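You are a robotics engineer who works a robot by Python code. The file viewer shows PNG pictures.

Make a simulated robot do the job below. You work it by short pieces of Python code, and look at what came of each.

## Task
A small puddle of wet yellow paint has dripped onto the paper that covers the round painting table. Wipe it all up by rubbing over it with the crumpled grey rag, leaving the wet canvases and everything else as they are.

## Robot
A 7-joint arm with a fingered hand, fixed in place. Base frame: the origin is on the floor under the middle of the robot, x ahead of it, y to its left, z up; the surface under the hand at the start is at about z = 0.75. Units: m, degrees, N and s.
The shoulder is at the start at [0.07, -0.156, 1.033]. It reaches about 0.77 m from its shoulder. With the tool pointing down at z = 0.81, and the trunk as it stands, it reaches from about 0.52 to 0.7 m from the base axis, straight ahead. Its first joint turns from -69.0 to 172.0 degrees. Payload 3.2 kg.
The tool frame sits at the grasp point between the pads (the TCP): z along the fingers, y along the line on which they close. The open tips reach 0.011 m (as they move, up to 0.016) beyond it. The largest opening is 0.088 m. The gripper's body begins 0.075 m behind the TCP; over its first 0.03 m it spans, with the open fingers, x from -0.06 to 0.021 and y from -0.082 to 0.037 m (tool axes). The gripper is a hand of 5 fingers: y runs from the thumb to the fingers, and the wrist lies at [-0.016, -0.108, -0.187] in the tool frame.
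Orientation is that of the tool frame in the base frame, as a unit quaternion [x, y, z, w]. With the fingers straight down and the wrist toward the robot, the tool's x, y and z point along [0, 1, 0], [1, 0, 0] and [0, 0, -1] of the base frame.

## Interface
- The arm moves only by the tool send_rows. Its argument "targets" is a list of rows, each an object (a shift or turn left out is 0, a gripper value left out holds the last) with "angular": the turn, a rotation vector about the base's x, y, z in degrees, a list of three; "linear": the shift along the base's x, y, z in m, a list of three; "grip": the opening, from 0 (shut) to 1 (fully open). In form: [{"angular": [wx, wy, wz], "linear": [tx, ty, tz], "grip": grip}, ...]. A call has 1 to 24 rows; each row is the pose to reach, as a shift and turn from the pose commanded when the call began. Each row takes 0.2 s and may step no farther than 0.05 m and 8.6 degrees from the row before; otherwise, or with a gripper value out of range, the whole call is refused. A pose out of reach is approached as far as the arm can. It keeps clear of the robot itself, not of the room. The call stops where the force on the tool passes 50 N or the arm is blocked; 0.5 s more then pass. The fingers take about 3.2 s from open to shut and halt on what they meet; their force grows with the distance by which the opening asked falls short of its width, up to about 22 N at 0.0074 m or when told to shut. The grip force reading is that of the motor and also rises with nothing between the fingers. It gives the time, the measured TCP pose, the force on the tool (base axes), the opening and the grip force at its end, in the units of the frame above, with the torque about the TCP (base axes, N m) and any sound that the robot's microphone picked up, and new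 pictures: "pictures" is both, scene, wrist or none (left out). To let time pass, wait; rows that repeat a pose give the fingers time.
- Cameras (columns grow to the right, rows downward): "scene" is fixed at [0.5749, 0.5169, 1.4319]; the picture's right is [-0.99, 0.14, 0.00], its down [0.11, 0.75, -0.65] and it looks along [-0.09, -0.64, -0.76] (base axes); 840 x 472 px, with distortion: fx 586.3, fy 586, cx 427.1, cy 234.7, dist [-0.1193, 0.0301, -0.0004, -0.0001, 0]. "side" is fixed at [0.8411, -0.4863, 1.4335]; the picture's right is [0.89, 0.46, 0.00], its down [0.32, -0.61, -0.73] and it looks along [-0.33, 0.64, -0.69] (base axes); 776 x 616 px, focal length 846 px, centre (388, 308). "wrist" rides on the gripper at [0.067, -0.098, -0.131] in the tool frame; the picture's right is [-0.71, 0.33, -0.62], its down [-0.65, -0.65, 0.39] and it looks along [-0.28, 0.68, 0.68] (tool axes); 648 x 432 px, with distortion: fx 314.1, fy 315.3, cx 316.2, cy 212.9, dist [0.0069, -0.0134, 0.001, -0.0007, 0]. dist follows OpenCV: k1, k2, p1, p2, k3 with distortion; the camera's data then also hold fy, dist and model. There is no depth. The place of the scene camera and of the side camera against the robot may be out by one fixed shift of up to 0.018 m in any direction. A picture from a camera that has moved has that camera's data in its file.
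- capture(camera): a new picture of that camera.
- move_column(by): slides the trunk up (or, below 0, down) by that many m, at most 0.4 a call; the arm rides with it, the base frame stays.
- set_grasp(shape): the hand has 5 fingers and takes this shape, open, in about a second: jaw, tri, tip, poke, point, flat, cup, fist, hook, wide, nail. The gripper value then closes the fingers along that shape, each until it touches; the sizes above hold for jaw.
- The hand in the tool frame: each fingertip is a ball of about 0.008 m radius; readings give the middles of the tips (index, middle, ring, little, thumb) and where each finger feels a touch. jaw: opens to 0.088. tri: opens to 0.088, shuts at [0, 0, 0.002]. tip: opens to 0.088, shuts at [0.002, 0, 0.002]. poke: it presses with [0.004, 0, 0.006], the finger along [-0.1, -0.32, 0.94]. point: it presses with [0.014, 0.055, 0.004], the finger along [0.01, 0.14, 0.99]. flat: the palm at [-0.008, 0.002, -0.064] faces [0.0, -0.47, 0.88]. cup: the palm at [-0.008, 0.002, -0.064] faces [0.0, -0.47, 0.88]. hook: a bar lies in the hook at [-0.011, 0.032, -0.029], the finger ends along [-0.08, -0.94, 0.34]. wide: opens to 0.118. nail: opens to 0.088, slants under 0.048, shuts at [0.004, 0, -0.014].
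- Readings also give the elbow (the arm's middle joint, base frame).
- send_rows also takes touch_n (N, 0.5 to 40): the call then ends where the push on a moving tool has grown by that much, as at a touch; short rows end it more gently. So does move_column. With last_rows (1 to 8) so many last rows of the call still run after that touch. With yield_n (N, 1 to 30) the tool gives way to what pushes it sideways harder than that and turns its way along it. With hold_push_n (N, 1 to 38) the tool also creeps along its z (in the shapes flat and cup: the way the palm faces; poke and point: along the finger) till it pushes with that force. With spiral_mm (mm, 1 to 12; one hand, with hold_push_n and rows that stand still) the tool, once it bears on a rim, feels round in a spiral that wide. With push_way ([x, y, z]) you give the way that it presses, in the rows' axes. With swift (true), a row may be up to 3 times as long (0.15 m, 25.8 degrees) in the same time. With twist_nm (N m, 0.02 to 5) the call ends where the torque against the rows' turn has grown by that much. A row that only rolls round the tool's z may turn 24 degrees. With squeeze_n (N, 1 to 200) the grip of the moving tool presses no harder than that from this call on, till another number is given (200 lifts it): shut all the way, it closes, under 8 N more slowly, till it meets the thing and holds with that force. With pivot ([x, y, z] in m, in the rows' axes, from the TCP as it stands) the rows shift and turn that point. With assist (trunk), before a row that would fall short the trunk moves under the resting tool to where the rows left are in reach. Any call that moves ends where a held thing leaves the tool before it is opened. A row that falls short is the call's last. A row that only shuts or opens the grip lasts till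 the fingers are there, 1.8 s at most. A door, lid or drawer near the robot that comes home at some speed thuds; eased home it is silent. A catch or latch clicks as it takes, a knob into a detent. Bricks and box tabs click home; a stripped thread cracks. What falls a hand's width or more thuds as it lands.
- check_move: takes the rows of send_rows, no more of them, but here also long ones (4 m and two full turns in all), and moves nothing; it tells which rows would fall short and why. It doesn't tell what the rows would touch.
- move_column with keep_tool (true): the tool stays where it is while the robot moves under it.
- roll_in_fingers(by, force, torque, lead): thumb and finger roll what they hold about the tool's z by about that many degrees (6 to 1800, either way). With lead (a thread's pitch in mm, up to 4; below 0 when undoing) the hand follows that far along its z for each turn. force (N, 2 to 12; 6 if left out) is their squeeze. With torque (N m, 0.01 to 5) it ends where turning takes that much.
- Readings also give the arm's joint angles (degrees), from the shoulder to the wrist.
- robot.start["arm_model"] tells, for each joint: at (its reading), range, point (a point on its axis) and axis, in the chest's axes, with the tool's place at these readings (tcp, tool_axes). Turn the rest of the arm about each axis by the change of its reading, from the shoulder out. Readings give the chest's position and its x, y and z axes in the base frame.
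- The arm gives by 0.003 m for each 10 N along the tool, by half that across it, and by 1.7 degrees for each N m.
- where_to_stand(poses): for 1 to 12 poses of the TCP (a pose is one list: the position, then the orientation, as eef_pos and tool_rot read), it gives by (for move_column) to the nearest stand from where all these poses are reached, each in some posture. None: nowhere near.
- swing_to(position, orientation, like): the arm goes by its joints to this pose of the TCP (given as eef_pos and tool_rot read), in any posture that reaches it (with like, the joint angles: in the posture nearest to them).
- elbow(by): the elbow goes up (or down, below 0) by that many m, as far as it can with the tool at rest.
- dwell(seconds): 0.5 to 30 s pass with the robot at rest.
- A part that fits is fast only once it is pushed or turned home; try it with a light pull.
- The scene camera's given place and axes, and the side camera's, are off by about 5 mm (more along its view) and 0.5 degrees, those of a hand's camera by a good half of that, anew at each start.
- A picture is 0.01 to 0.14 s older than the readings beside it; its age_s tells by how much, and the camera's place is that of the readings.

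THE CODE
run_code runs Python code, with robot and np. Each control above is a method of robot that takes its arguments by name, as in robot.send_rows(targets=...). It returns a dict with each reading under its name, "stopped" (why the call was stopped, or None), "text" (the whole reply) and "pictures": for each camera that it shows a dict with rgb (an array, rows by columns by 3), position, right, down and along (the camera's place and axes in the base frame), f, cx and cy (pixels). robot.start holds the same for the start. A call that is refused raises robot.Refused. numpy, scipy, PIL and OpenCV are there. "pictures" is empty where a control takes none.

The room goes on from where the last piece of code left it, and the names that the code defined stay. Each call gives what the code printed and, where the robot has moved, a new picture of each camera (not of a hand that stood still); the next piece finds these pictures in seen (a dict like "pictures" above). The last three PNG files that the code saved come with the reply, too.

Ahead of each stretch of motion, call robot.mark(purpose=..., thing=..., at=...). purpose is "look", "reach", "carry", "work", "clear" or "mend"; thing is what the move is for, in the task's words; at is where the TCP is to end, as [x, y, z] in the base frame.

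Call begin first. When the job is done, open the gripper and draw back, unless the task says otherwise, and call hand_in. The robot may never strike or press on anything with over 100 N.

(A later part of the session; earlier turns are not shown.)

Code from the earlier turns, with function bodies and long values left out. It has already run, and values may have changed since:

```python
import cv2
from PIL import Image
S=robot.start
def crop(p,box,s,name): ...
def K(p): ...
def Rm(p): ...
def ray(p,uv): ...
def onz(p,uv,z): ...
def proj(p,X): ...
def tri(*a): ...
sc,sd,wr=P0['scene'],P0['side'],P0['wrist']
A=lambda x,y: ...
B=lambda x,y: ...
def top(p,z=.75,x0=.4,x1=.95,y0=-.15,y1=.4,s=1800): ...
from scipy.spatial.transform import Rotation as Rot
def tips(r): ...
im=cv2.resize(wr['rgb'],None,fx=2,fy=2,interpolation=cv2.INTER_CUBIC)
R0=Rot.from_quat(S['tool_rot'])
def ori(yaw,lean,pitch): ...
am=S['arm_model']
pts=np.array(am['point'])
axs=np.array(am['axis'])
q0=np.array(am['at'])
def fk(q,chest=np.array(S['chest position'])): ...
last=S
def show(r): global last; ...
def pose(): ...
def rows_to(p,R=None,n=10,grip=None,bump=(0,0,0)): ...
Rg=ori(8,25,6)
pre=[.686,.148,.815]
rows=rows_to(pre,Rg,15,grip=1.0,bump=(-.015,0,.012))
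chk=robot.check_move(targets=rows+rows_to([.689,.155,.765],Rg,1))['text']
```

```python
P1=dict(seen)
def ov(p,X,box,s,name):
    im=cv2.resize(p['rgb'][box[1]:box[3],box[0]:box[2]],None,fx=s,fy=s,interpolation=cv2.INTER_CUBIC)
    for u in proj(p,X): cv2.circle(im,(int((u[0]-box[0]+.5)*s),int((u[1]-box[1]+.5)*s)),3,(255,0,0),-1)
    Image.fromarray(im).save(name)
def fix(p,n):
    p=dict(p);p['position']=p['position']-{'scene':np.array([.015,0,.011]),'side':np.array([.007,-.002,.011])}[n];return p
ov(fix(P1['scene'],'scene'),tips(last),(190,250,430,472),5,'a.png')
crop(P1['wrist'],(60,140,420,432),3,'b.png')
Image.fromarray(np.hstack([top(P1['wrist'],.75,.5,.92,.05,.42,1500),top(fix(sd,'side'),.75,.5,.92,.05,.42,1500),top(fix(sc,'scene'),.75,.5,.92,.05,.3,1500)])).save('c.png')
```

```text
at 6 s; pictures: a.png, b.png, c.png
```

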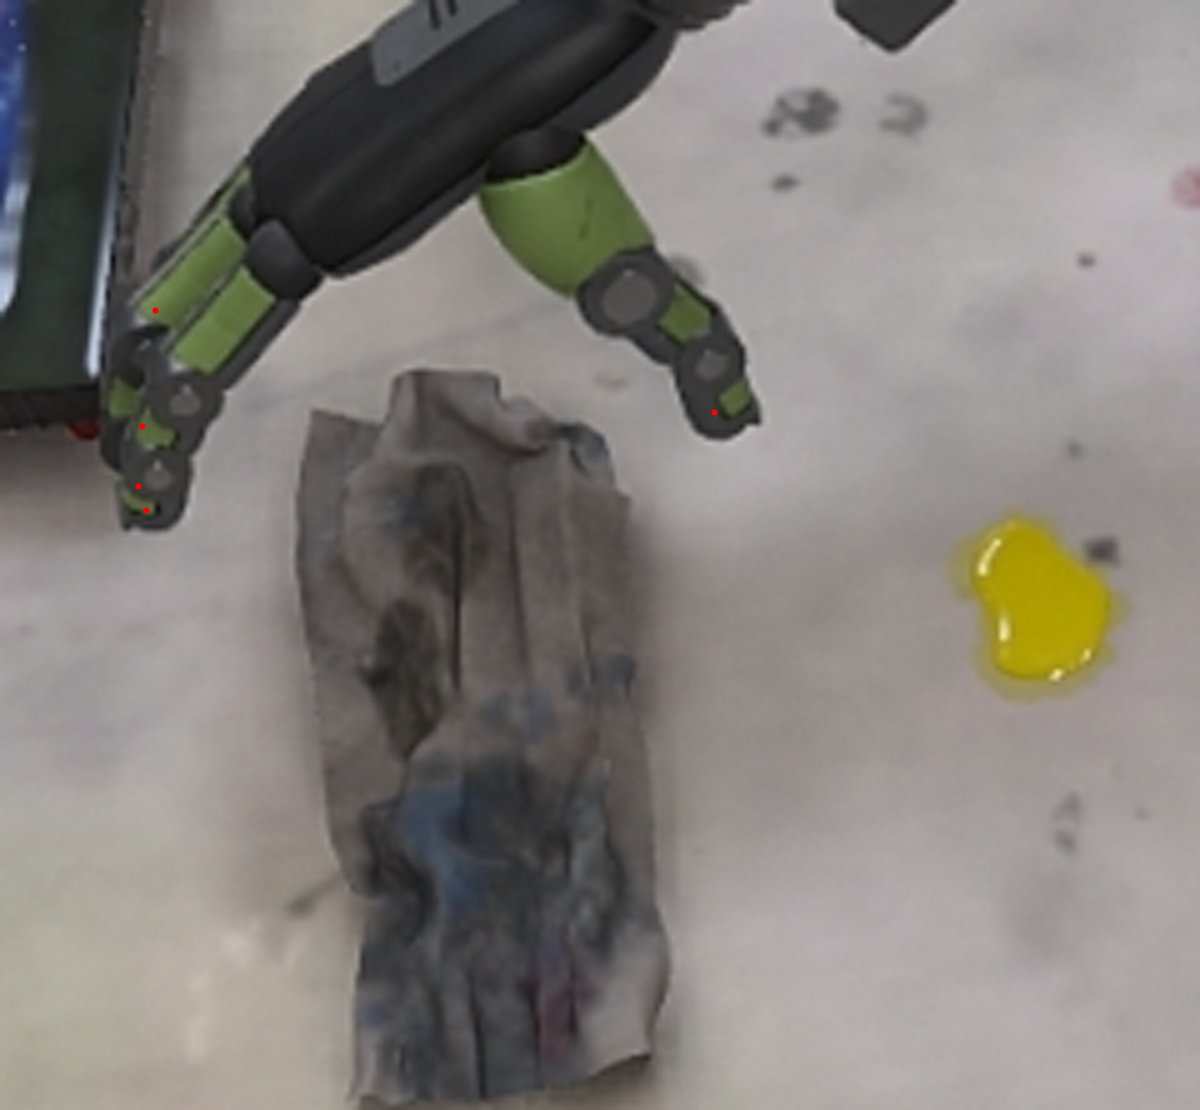

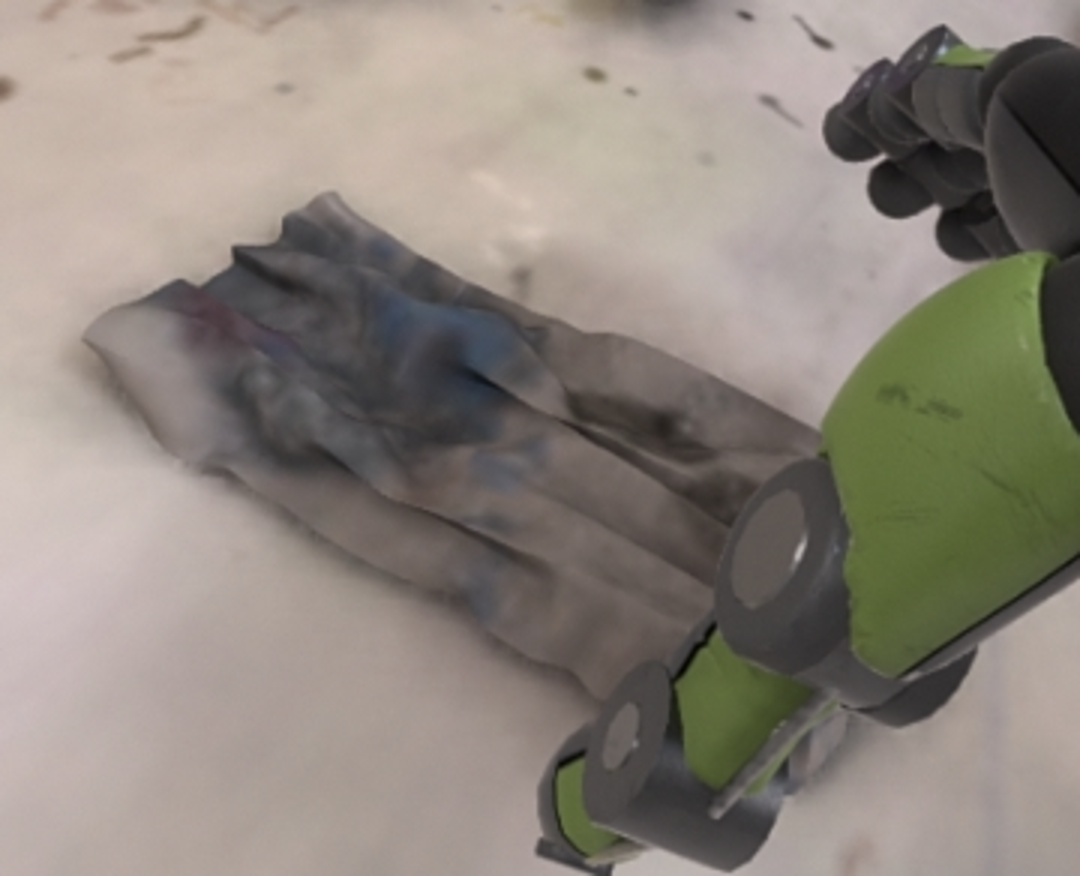

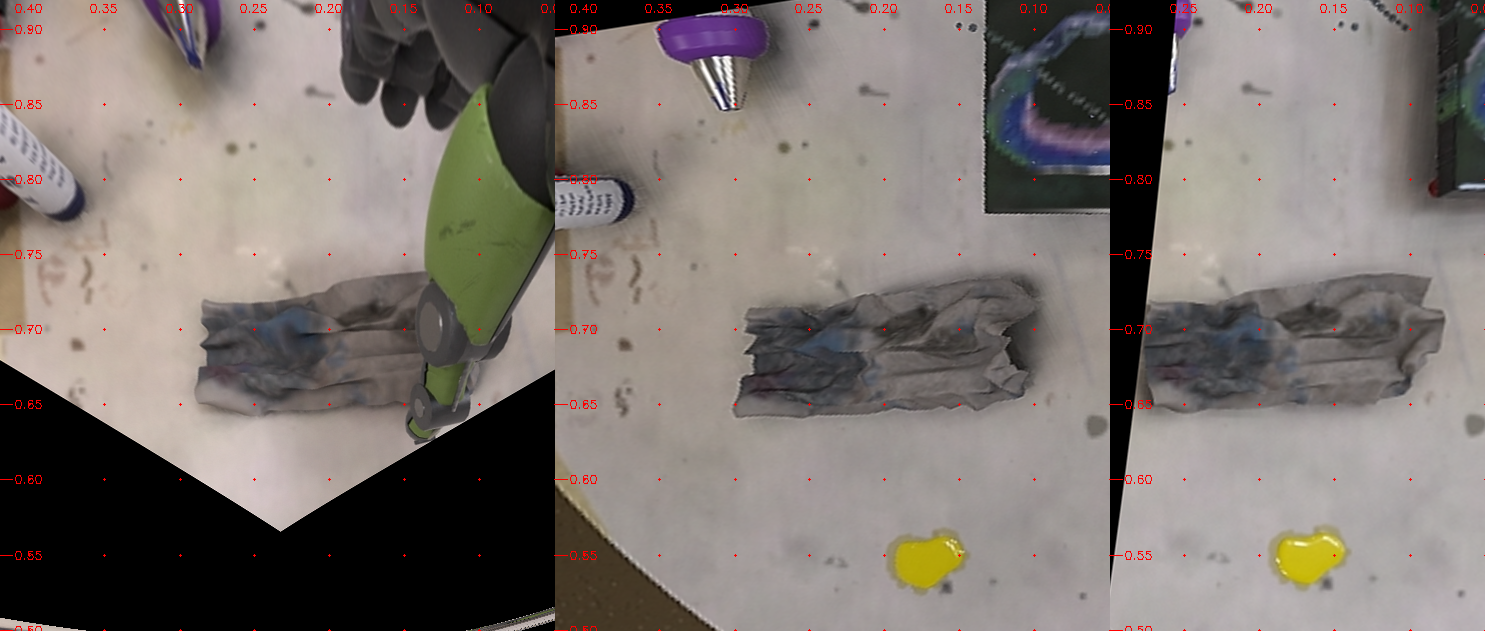

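```python
Rg=ori(9,24,5.5); g=[.690,.157,.769]
rows=rows_to(g,Rg,7,grip=.88)
chk=robot.check_move(targets=rows)['text'];print(chk)
if 'every row' in chk:
    robot.mark(purpose='reach',thing='crumpled grey rag',at=g)
    show(robot.send_rows(targets=rows,touch_n=4))
    print(tips(last).round(4))
    if not last['stopped']:
        show(robot.send_rows(targets=[{'grip':.52}],squeeze_n=12))
        print(tips(last).round(4))
```

```text
every row is in reach
fingertips at the last pose, as now bent (base frame): [[0.749, 0.167, 0.787], [0.755, 0.152, 0.775], [0.758, 0.134, 0.773], [0.754, 0.106, 0.781], [0.621, 0.142, 0.764]]
t: 9.0
eef_pos: [0.6889, 0.153, 0.7664]
tool_rot: [0.628, 0.748, 0.174, -0.128]
ft_force: [0.1, 0.5, -0.1]
ft_torque: [-0.04, 0.01, 0.0]
grip_width: 0.1041
grasp_force: 0.0
shape: wide
fingertips: [[0.0096, 0.0565, -0.0062], [-0.0102, 0.0597, -0.0005], [-0.0282, 0.0605, -0.006], [-0.0475, 0.0541, -0.0242], [0.0008, -0.0594, -0.0024]]
joint angles: [101.6, -18.7, 12.7, 28.4, 10.2, -26.2, 8.0]
elbow: [0.3042, -0.0697, 0.984]
joints allow a turn about the tool's z of: [10.0, -10.0]
trunk travel left (down, up): [-0.588, 0.252]
chest position: [0.0012, -0.0001, 0.9635]
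chest axes: [[1.0, 0.0, -0.0013], [0.0, 1.0, 0.0002], [0.0013, -0.0002, 1.0]]
[[0.7426 0.1675 0.7816]
 [0.7494 0.1527 0.7686]
 [0.7533 0.1344 0.7663]
 [0.75   0.1085 0.7743]
 [0.6303 0.1437 0.763 ]]
t: 11.0
eef_pos: [0.689, 0.153, 0.7669]
tool_rot: [0.627, 0.749, 0.175, -0.126]
ft_force: [0.5, -0.9, 0.4]
mean force: [-0.07, 0.17, 0.34]
ft_torque: [-0.02, -0.04, 0.01]
grip_width: 0.0461
grasp_force: 2.0
shape: wide
fingertips: [[0.009, 0.0277, 0.0035], [-0.01, 0.0308, 0.0029], [-0.0276, 0.0276, 0.0005], [-0.0447, 0.0269, -0.0134], [-0.0001, -0.0295, 0.0022]]
touch: [-, -, [-0.031, 0.0275, 0.009], -, -]
joint angles: [101.6, -18.7, 12.7, 28.5, 10.2, -26.2, 8.0]
elbow: [0.3042, -0.0697, 0.984]
joints allow a turn about the tool's z of: [10.0, -10.0]
trunk travel left (down, up): [-0.588, 0.252]
chest position: [0.0011, -0.0001, 0.9635]
chest axes: [[1.0, 0.0, -0.0012], [0.0, 1.0, 0.0002], [0.0012, -0.0002, 1.0]]
[[0.7147 0.1668 0.7703]
 [0.7212 0.15   0.7634]
 [0.7212 0.1327 0.7581]
 [0.7232 0.1115 0.7636]
 [0.6601 0.1493 0.7618]]
at 11 s; pictures: scene, wrist, side
```

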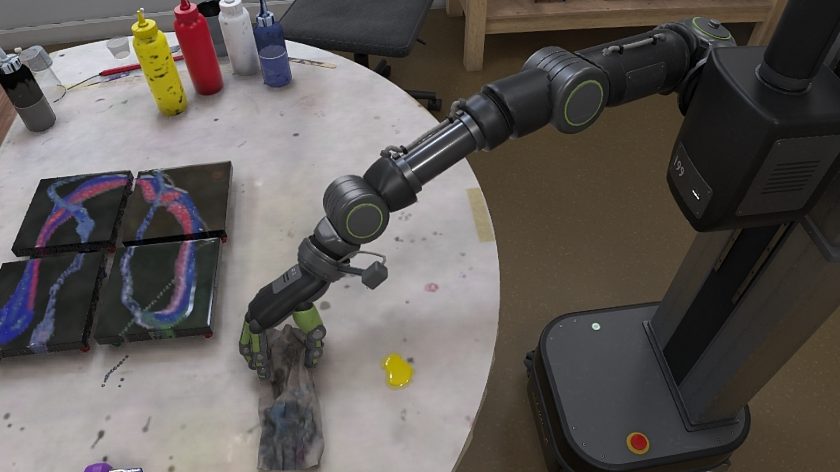

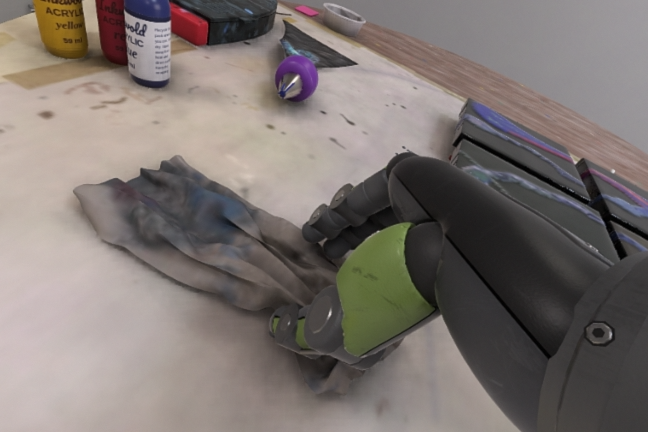

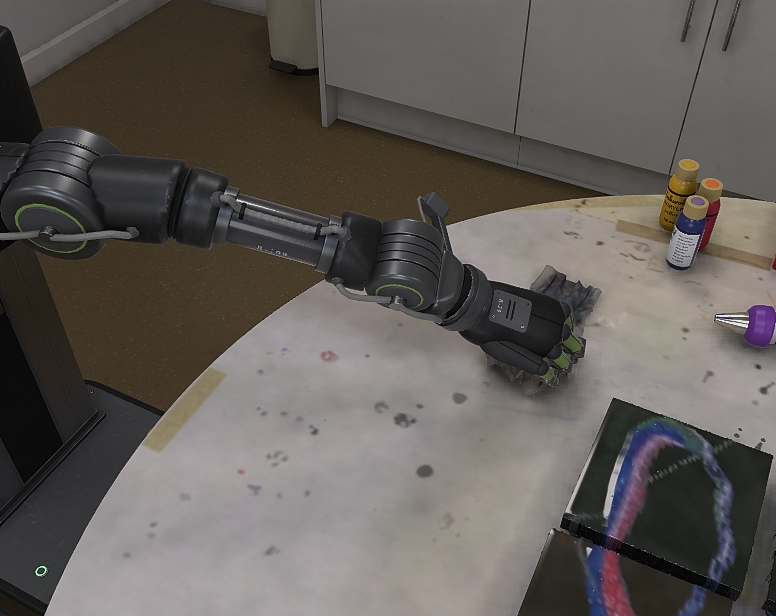

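```python
show(robot.send_rows(targets=[{'grip':0.0}],squeeze_n=12))
print(tips(last).round(4))
def look(b1=(200,270,440,472),b2=(60,140,420,432)):
    a=robot.capture(camera='scene')['pictures']['scene'];b=robot.capture(camera='wrist')['pictures']['wrist']
    crop(a,b1,4,'a.png');crop(b,b2,3,'b.png')
look()
```

```text
t: 12.3
eef_pos: [0.6889, 0.1524, 0.7693]
tool_rot: [0.627, 0.748, 0.175, -0.125]
ft_force: [1.2, 0.8, 2.9]
mean force: [0.77, 0.18, 1.59]
ft_torque: [-0.06, -0.07, 0.01]
grip_width: 0.0279
grasp_force: 9.0
shape: wide
fingertips: [[0.009, 0.0157, 0.0026], [-0.01, 0.0216, 0.0018], [-0.0268, 0.019, 0.0009], [-0.0443, 0.018, -0.0114], [0.001, -0.019, -0.0001]]
touch: [-, -, [-0.0312, 0.0206, 0.0097], -, -]
joint angles: [101.5, -18.7, 12.7, 28.3, 10.1, -26.2, 7.9]
elbow: [0.3042, -0.0697, 0.984]
joints allow a turn about the tool's z of: [10.0, -10.0]
trunk travel left (down, up): [-0.588, 0.252]
chest position: [0.0009, -0.0002, 0.9635]
chest axes: [[1.0, 0.0, -0.001], [0.0, 1.0, 0.0003], [0.001, -0.0003, 1.0]]
[[0.7028 0.1639 0.7723]
 [0.712  0.1475 0.7659]
 [0.7125 0.1317 0.7596]
 [0.7143 0.1107 0.7635]
 [0.67   0.1504 0.7678]]
at 14 s; pictures: scene, wrist, side, a.png, b.png
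```

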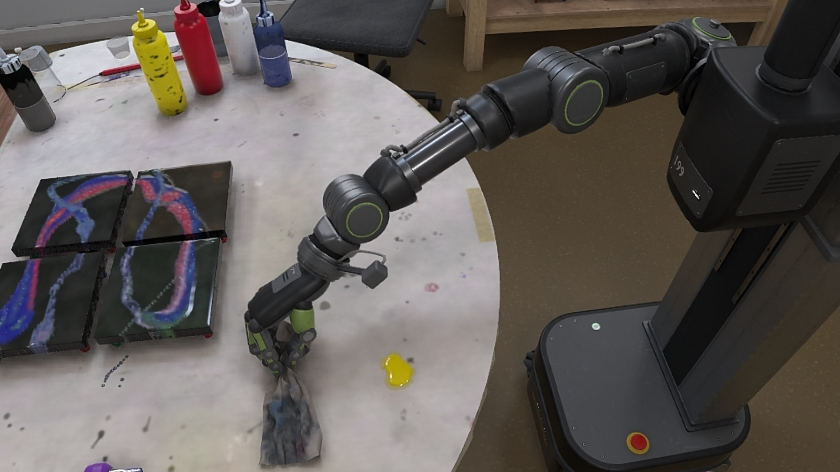

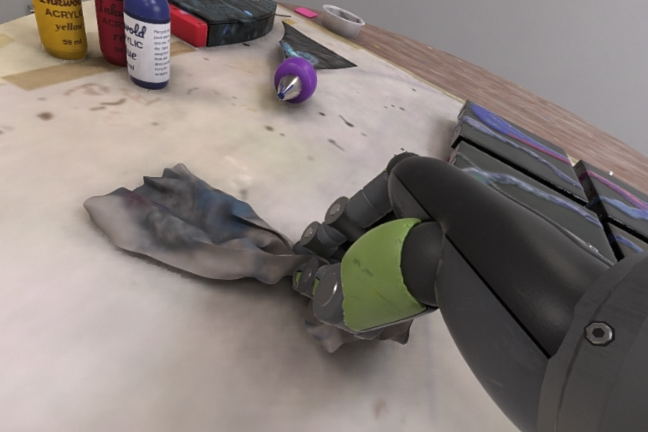

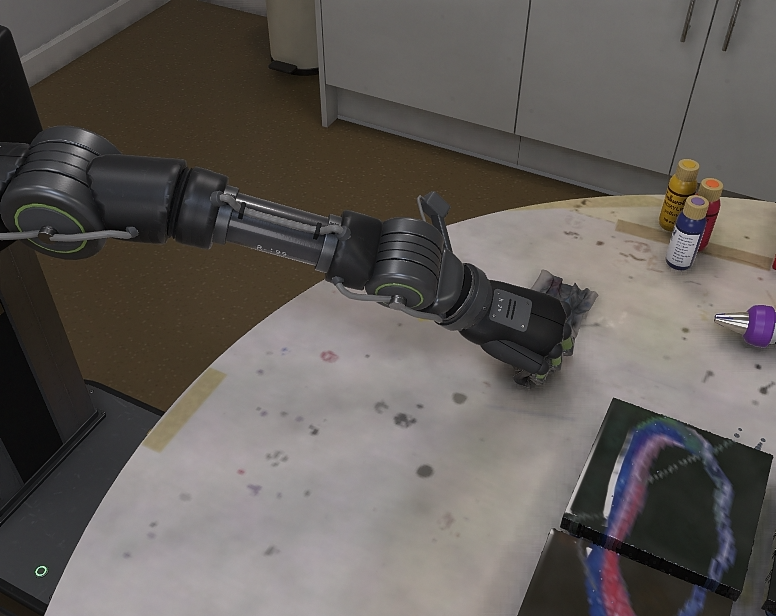

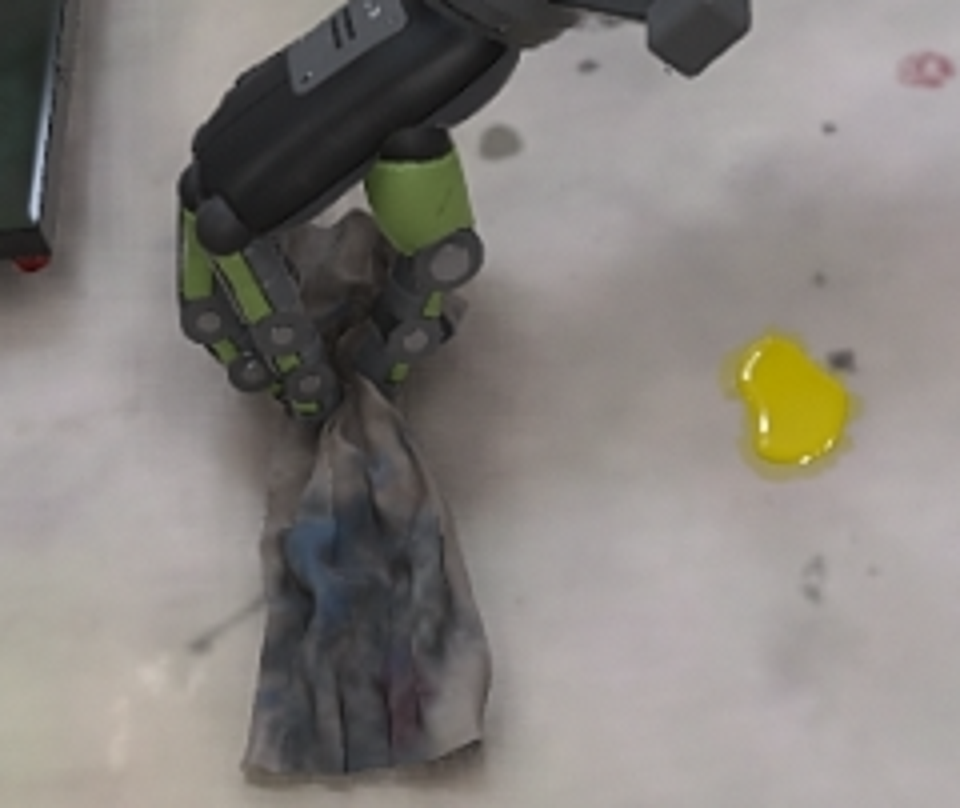

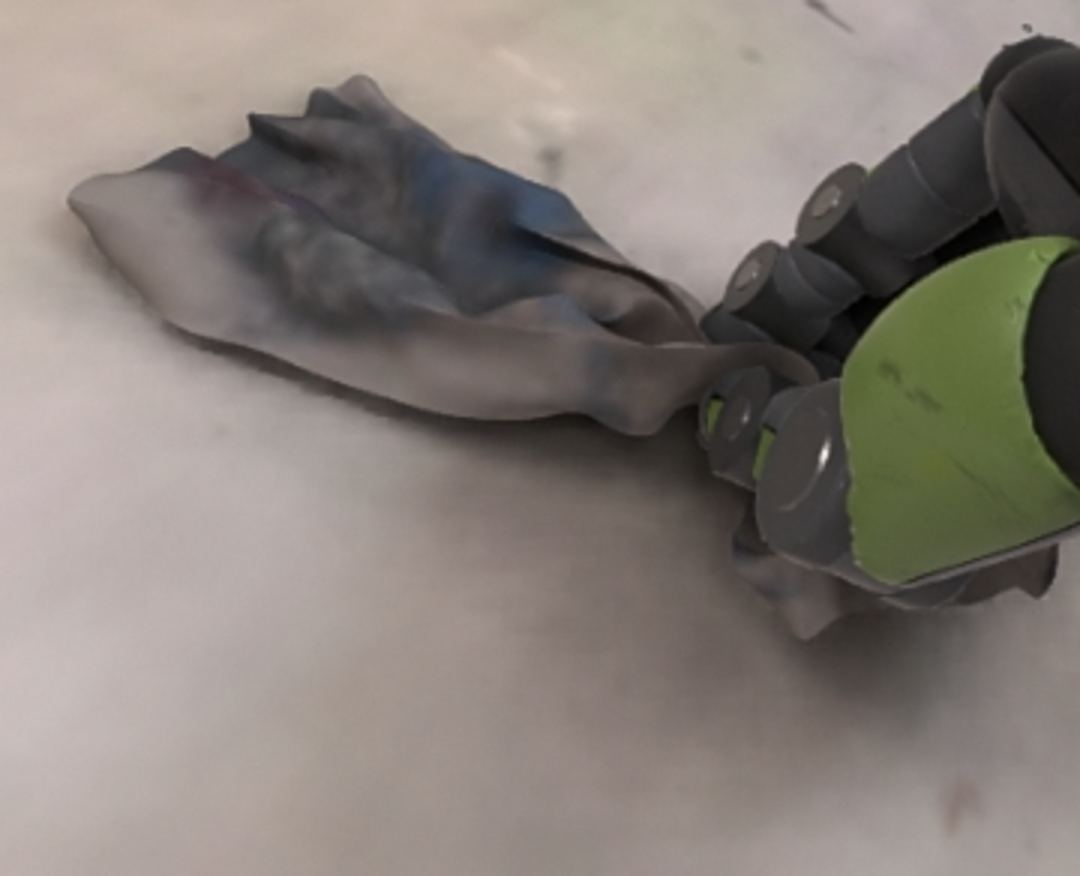

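```python
Rw=ori(9,6,3); w=[.553,.125,.835]
rows=rows_to(w,Rw,12,bump=(.015,0,.025))
chk=robot.check_move(targets=rows+rows_to([.553,.125,.76],Rw,1)+rows_to([.51,.2,.76],Rw,1)+rows_to([.58,.2,.76],Rw,1)+rows_to([.51,.06,.76],Rw,1))['text'];print(chk)
robot.mark(purpose='carry',thing='crumpled grey rag',at=w)
if 'every row' in robot.check_move(targets=rows)['text']:
    show(robot.send_rows(targets=rows))
    print(tips(last).round(4))
    look((280,230,520,472))
```

```text
every row is in reach
fingertips at the last pose, as now bent (base frame): [[0.517, 0.071, 0.758], [0.52, 0.053, 0.754], [0.52, 0.036, 0.755], [0.523, 0.018, 0.766], [0.504, 0.061, 0.759]]
t: 17.8
eef_pos: [0.554, 0.1253, 0.8331]
tool_rot: [0.649, 0.759, 0.051, -0.024]
ft_force: [0.3, -0.1, -0.5]
ft_torque: [-0.01, -0.01, 0.01]
grip_width: 0.0
grasp_force: 5.4
shape: wide
fingertips: [[0.0093, 0.0039, -0.0006], [-0.0086, 0.0059, 0.0041], [-0.0268, 0.0013, -0.0003], [-0.0442, 0.001, -0.0121], [-0.0008, -0.0087, 0.0016]]
joint angles: [143.5, -8.9, 34.4, 86.6, -53.3, -26.8, 63.3]
elbow: [0.2323, -0.1015, 1.1434]
joints allow a turn about the tool's z of: [10.0, -90.0]
trunk travel left (down, up): [-0.588, 0.252]
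chest position: [0.0007, -0.0001, 0.9634]
chest axes: [[1.0, 0.0, -0.0008], [0.0, 1.0, 0.0003], [0.0008, -0.0003, 1.0]]
[[0.5564 0.135  0.8348]
 [0.5613 0.1182 0.8284]
 [0.5595 0.0991 0.8307]
 [0.5616 0.0807 0.8406]
 [0.5456 0.1234 0.831 ]]
at 18 s; pictures: scene, wrist, side, a.png, b.png
```

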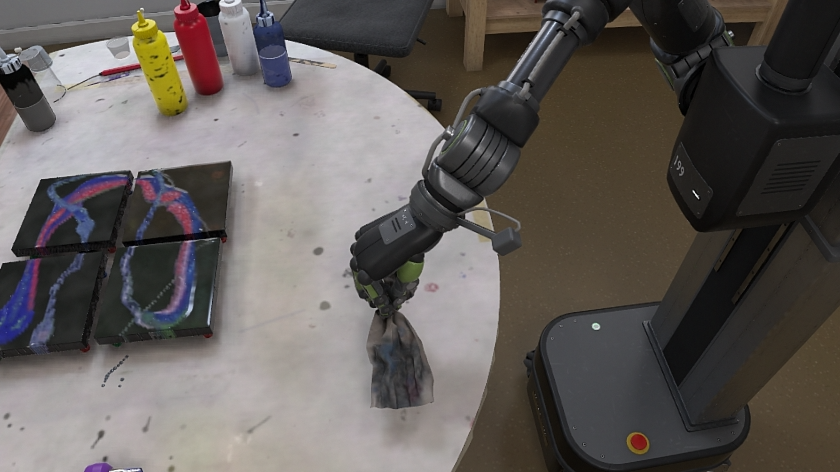

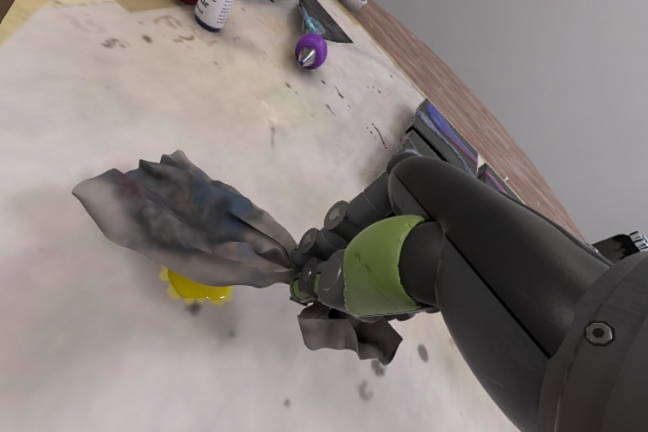

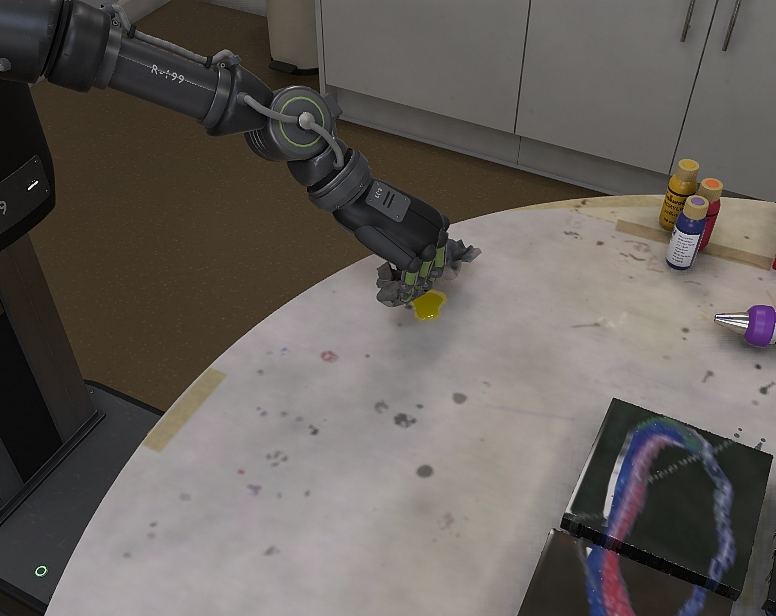

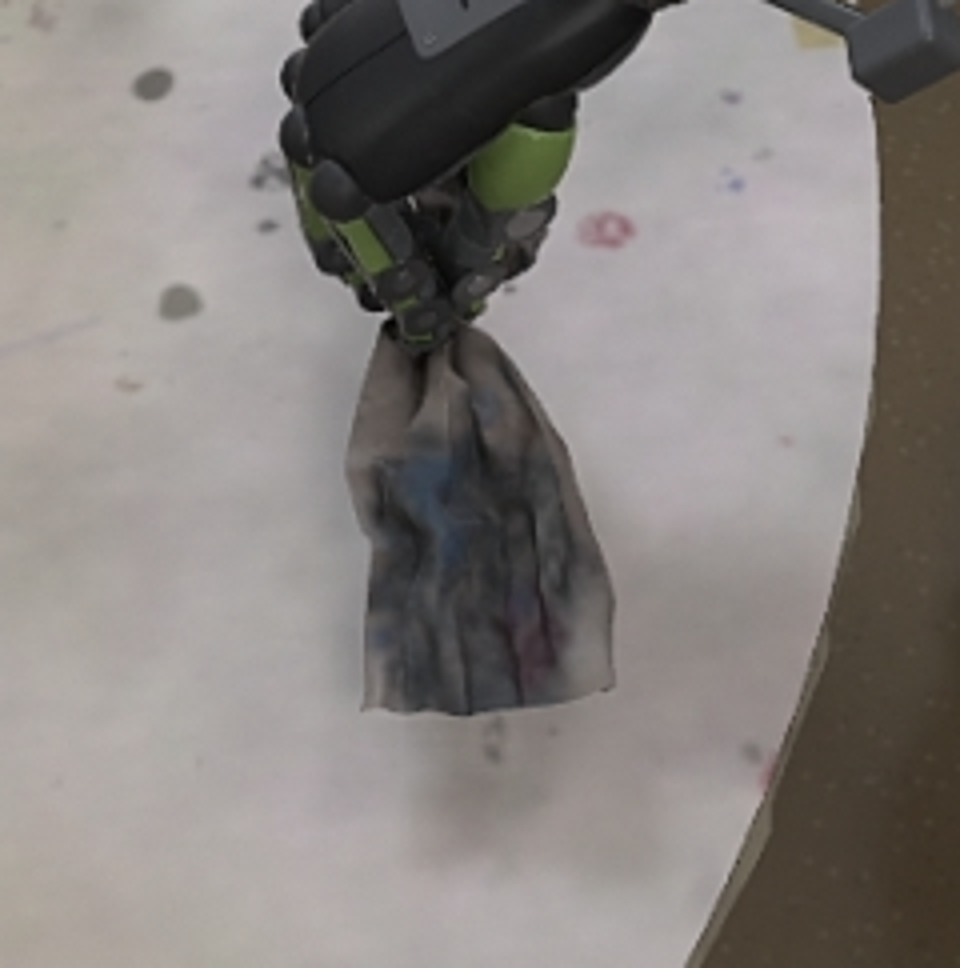

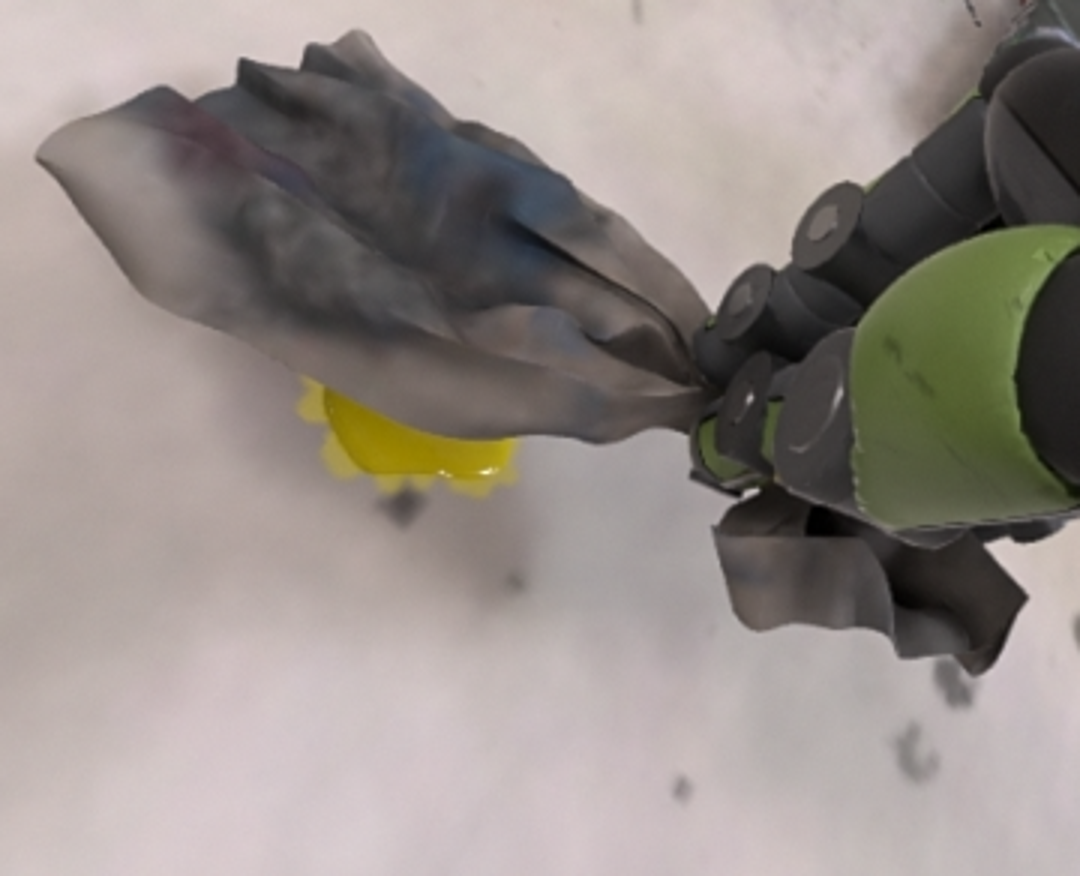

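```python
s2=fix(seen['scene'],'scene');w2=seen['wrist']
A=lambda x,y:(280+x/4-.4,230+y/4-.4); B=lambda x,y:(60+x/3-.33,140+y/3-.33)
for n,a,b in [('c1',A(612,688),B(37,157)),('c2',A(362,711),B(358,32)),('purple',A(535,650),B(205,140)),('blue',A(425,480),B(530,195)),('bl3',A(485,405),B(555,325))]:
    print(n,tri((s2,a),(w2,b)))
print(onz(w2,B(403,507),.751), onz(fix(sc,'scene'),(220+952/5-.4,300+299/5-.4),.751))
crop(seen['side'],(350,200,510,340),6,'a.png')
def yellow(p,name=None):
    s=2000;x1=.66;y1=.30
    xs=np.arange(x1,.46,-1/s);ys=np.arange(y1,.04,-1/s);X,Y=np.meshgrid(xs,ys,indexing='ij')
    uv=proj(p,np.c_[X.ravel(),Y.ravel(),np.full(X.size,.752)]).reshape(*X.shape,2).astype(np.float32)
    im=cv2.remap(p['rgb'],uv[...,0],uv[...,1],cv2.INTER_LINEAR).astype(float)
    m=((im[...,0]+im[...,1])/2-im[...,2]>25)&(im[...,1]>110)
    return (m.sum()/s/s*1e4,X[m].min(),X[m].max(),Y[m].min(),Y[m].max()) if m.any() else None
print(yellow(fix(sc,'scene')),yellow(fix(sd,'side')))
```

```text
c1 (array([0.5133, 0.2402, 0.8013]), [array([-0.0012,  0.0006, -0.0002]), array([ 0.0012, -0.0006,  0.0002])])
c2 (array([0.5834, 0.2359, 0.7954]), [array([-0.0016,  0.0014, -0.0007]), array([ 0.0016, -0.0014,  0.0007])])
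purple (array([0.5335, 0.2276, 0.8051]), [array([-0.0012,  0.0008, -0.0003]), array([ 0.0012, -0.0008,  0.0003])])
blue (array([0.5592, 0.1804, 0.8246]), [array([-0.0009,  0.0011, -0.0006]), array([ 0.0009, -0.0011,  0.0006])])
bl3 (array([0.5394, 0.1601, 0.8281]), [array([-0.0009,  0.0011, -0.0007]), array([ 0.0009, -0.0011,  0.0007])])
[0.52927684 0.15685373 0.751     ] [0.53095064 0.15567347 0.751     ]
(np.float64(16.115), np.float64(0.5270000000000147), np.float64(0.5700000000000099), np.float64(0.14199999999999985), np.float64(0.1949999999999999)) (np.float64(16.294999999999998), np.float64(0.5255000000000148), np.float64(0.5685000000000101), np.float64(0.14249999999999985), np.float64(0.1964999999999999))
at 18 s; pictures: a.png
```

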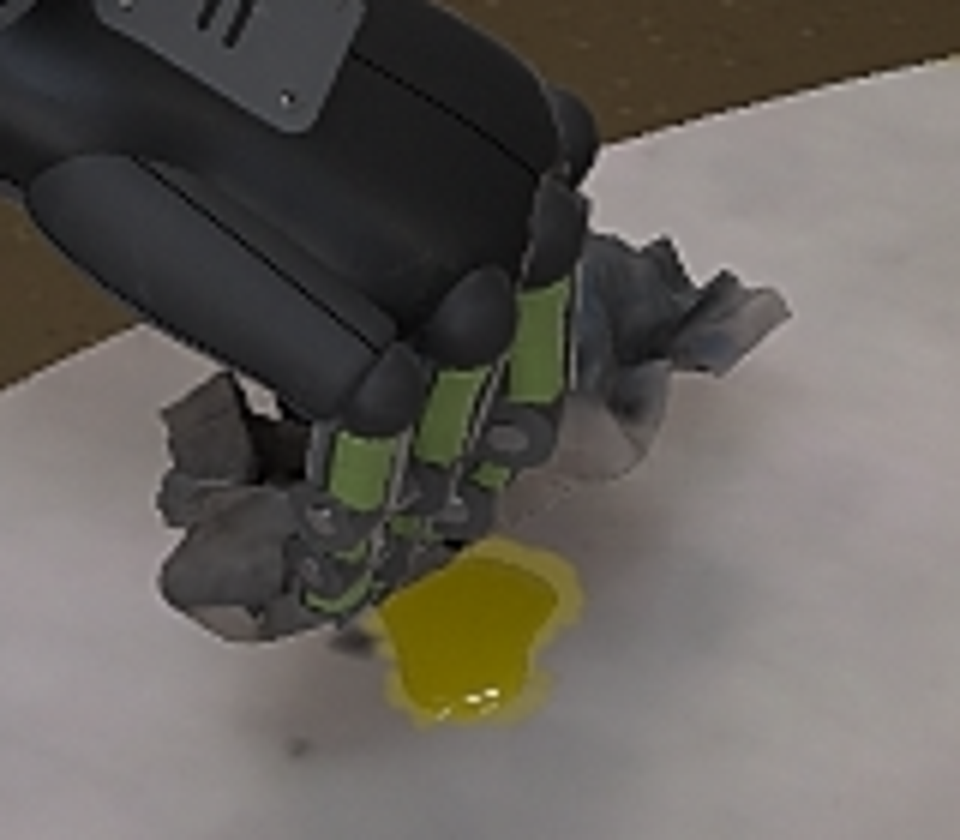

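```python
w=[.554,.098,.770]
robot.mark(purpose='work',thing='puddle of wet yellow paint',at=w)
p0,_=pose()
rows=[{'linear':(np.array([.554,y,z])-p0).tolist()} for y,z in [(.119,.829),(.108,.820),(.101,.810),(.098,.800),(.098,.794),(.098,.789),(.098,.784),(.098,.780),(.098,.776),(.098,.773),(.098,.770)]]
show(robot.send_rows(targets=rows,touch_n=3))
print(tips(last).round(4))
look((280,230,520,472))
```

```text
t: 21.4
eef_pos: [0.5522, 0.0975, 0.7703]
tool_rot: [0.648, 0.759, 0.051, -0.024]
ft_force: [-0.2, 0.1, 0.4]
ft_torque: [0.0, -0.02, 0.02]
grip_width: 0.0
grasp_force: 5.6
shape: wide
fingertips: [[0.0093, 0.0039, -0.0006], [-0.0086, 0.0059, 0.0041], [-0.0268, 0.0013, -0.0003], [-0.0442, 0.001, -0.0121], [-0.0008, -0.0087, 0.0016]]
joint angles: [142.2, -15.4, 24.1, 92.7, -55.6, -12.6, 71.2]
elbow: [0.2347, -0.0763, 1.1339]
joints allow a turn about the tool's z of: [0.0, -100.0]
trunk travel left (down, up): [-0.588, 0.252]
chest position: [0.0007, -0.0001, 0.9634]
chest axes: [[1.0, 0.0, -0.0008], [0.0, 1.0, 0.0002], [0.0008, -0.0002, 1.0]]
[[0.5546 0.1072 0.772 ]
 [0.5595 0.0904 0.7656]
 [0.5577 0.0713 0.7679]
 [0.5598 0.0529 0.7778]
 [0.5438 0.0955 0.7682]]
at 23 s; pictures: scene, wrist, side, a.png, b.png
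```

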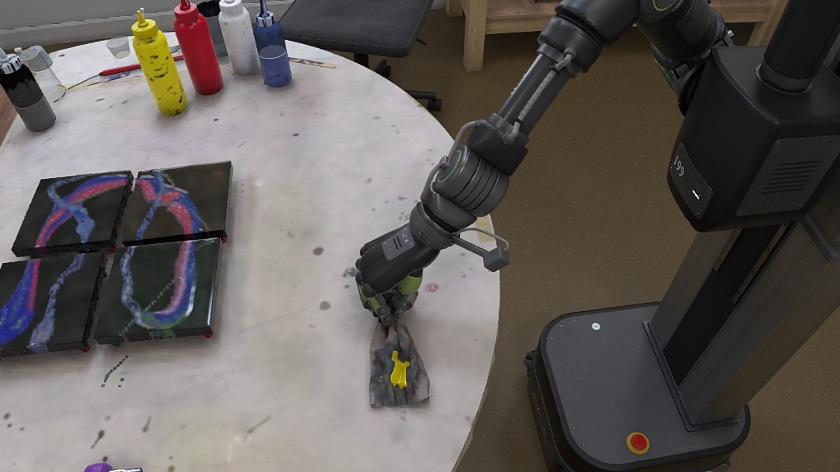

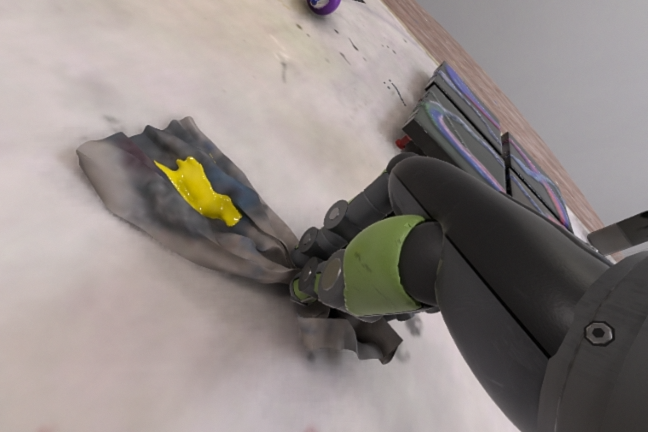

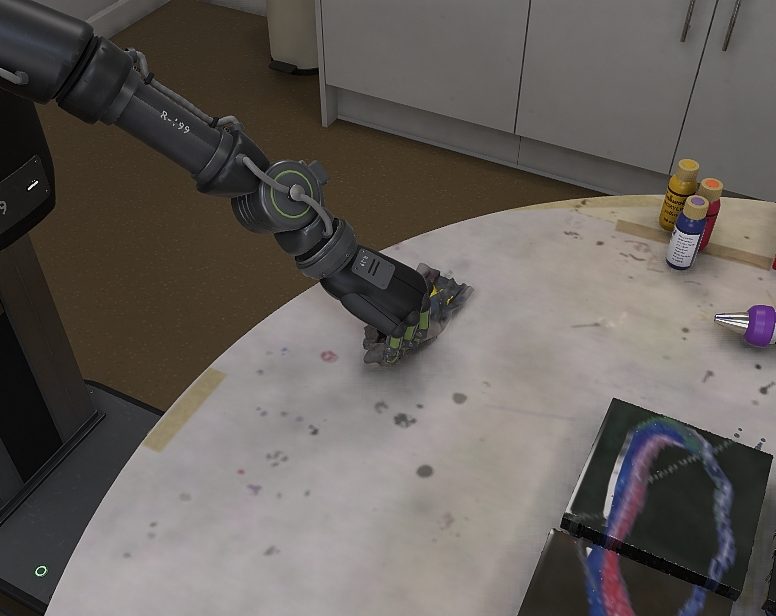

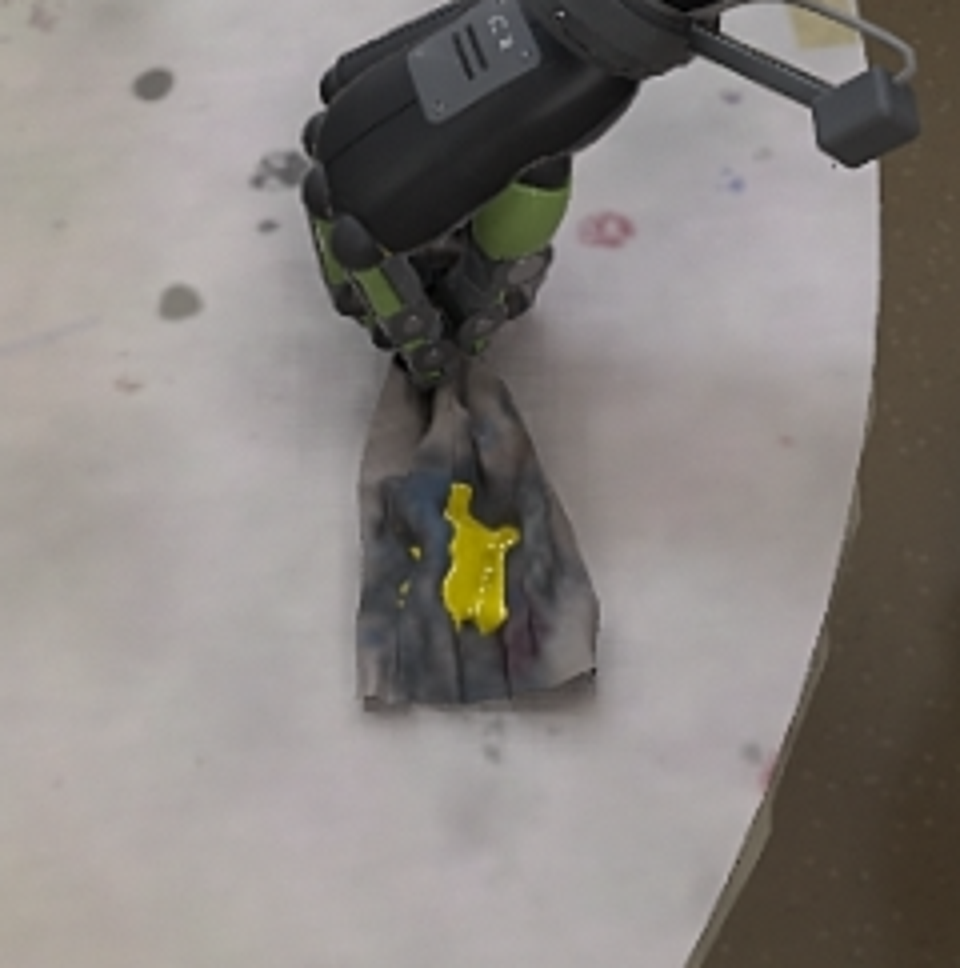

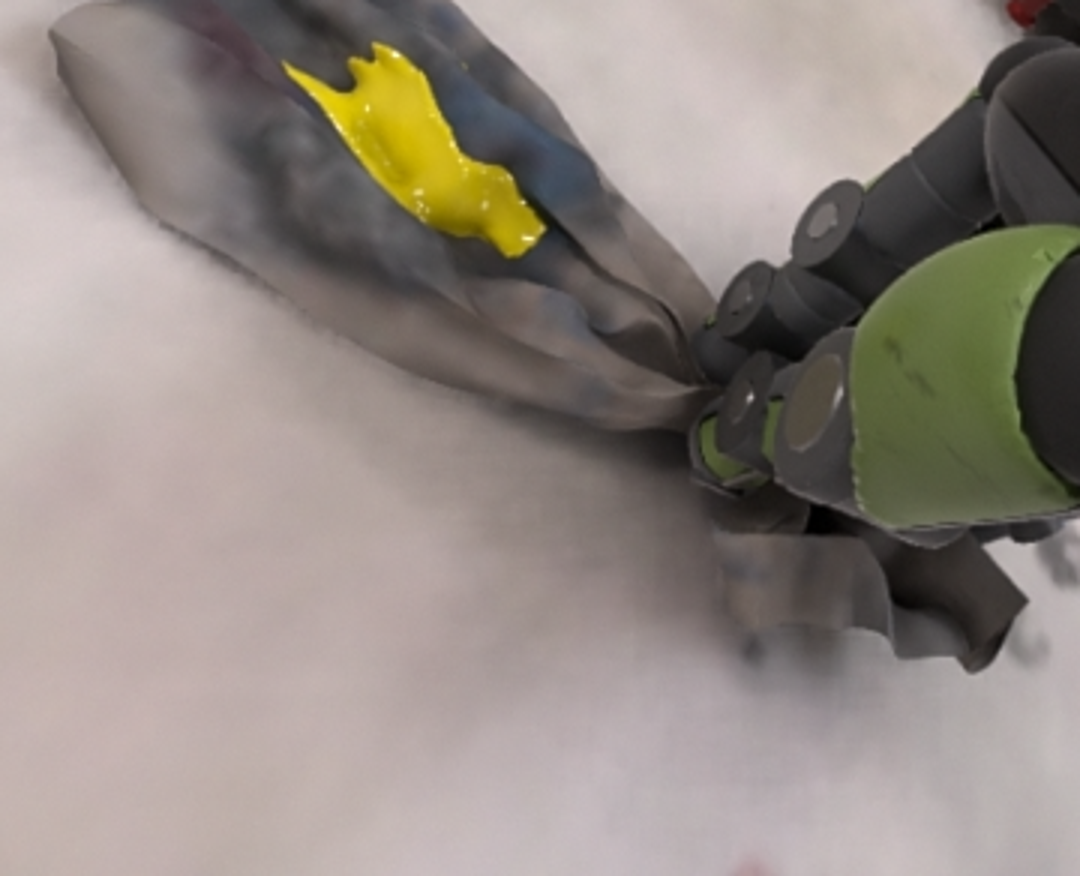

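```python
p0,_=pose()
def path_rows(pts):
    p0,_=pose(); return [{'linear':(np.array(p)-p0).tolist()} for p in pts]
pts=[]
for i in range(1,24):
    a=2*np.pi*i/10; k=min(1,i/4)
    pts.append([.553+k*.018*np.sin(a),.098+k*.016*np.cos(a),.770-.003*k])
robot.mark(purpose='work',thing='puddle of wet yellow paint',at=pts[-1])
show(robot.send_rows(targets=path_rows(pts)))
print(tips(last).round(4))
look((280,230,520,472),(40,90,420,400))
```

```text
t: 28.8
eef_pos: [0.5699, 0.0968, 0.7671]
tool_rot: [0.648, 0.759, 0.051, -0.024]
ft_force: [0.6, 0.2, 0.7]
ft_torque: [0.02, 0.03, -0.02]
grip_width: 0.0
grasp_force: 5.4
shape: wide
fingertips: [[0.0093, 0.0039, -0.0006], [-0.0086, 0.0059, 0.0041], [-0.0268, 0.0013, -0.0003], [-0.0442, 0.001, -0.0121], [-0.0008, -0.0087, 0.0016]]
joint angles: [134.2, -6.6, 30.5, 87.6, -72.4, -20.5, 76.7]
elbow: [0.2642, -0.1135, 1.12]
joints allow a turn about the tool's z of: [30.0, -90.0]
trunk travel left (down, up): [-0.588, 0.252]
chest position: [0.0007, -0.0004, 0.9638]
chest axes: [[1.0, 0.0, -0.0008], [0.0, 1.0, 0.0005], [0.0008, -0.0005, 1.0]]
[[0.5723 0.1065 0.7688]
 [0.5772 0.0897 0.7624]
 [0.5754 0.0706 0.7647]
 [0.5775 0.0522 0.7746]
 [0.5615 0.0948 0.765 ]]
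at 30 s; pictures: scene, wrist, side, a.png, b.png
```

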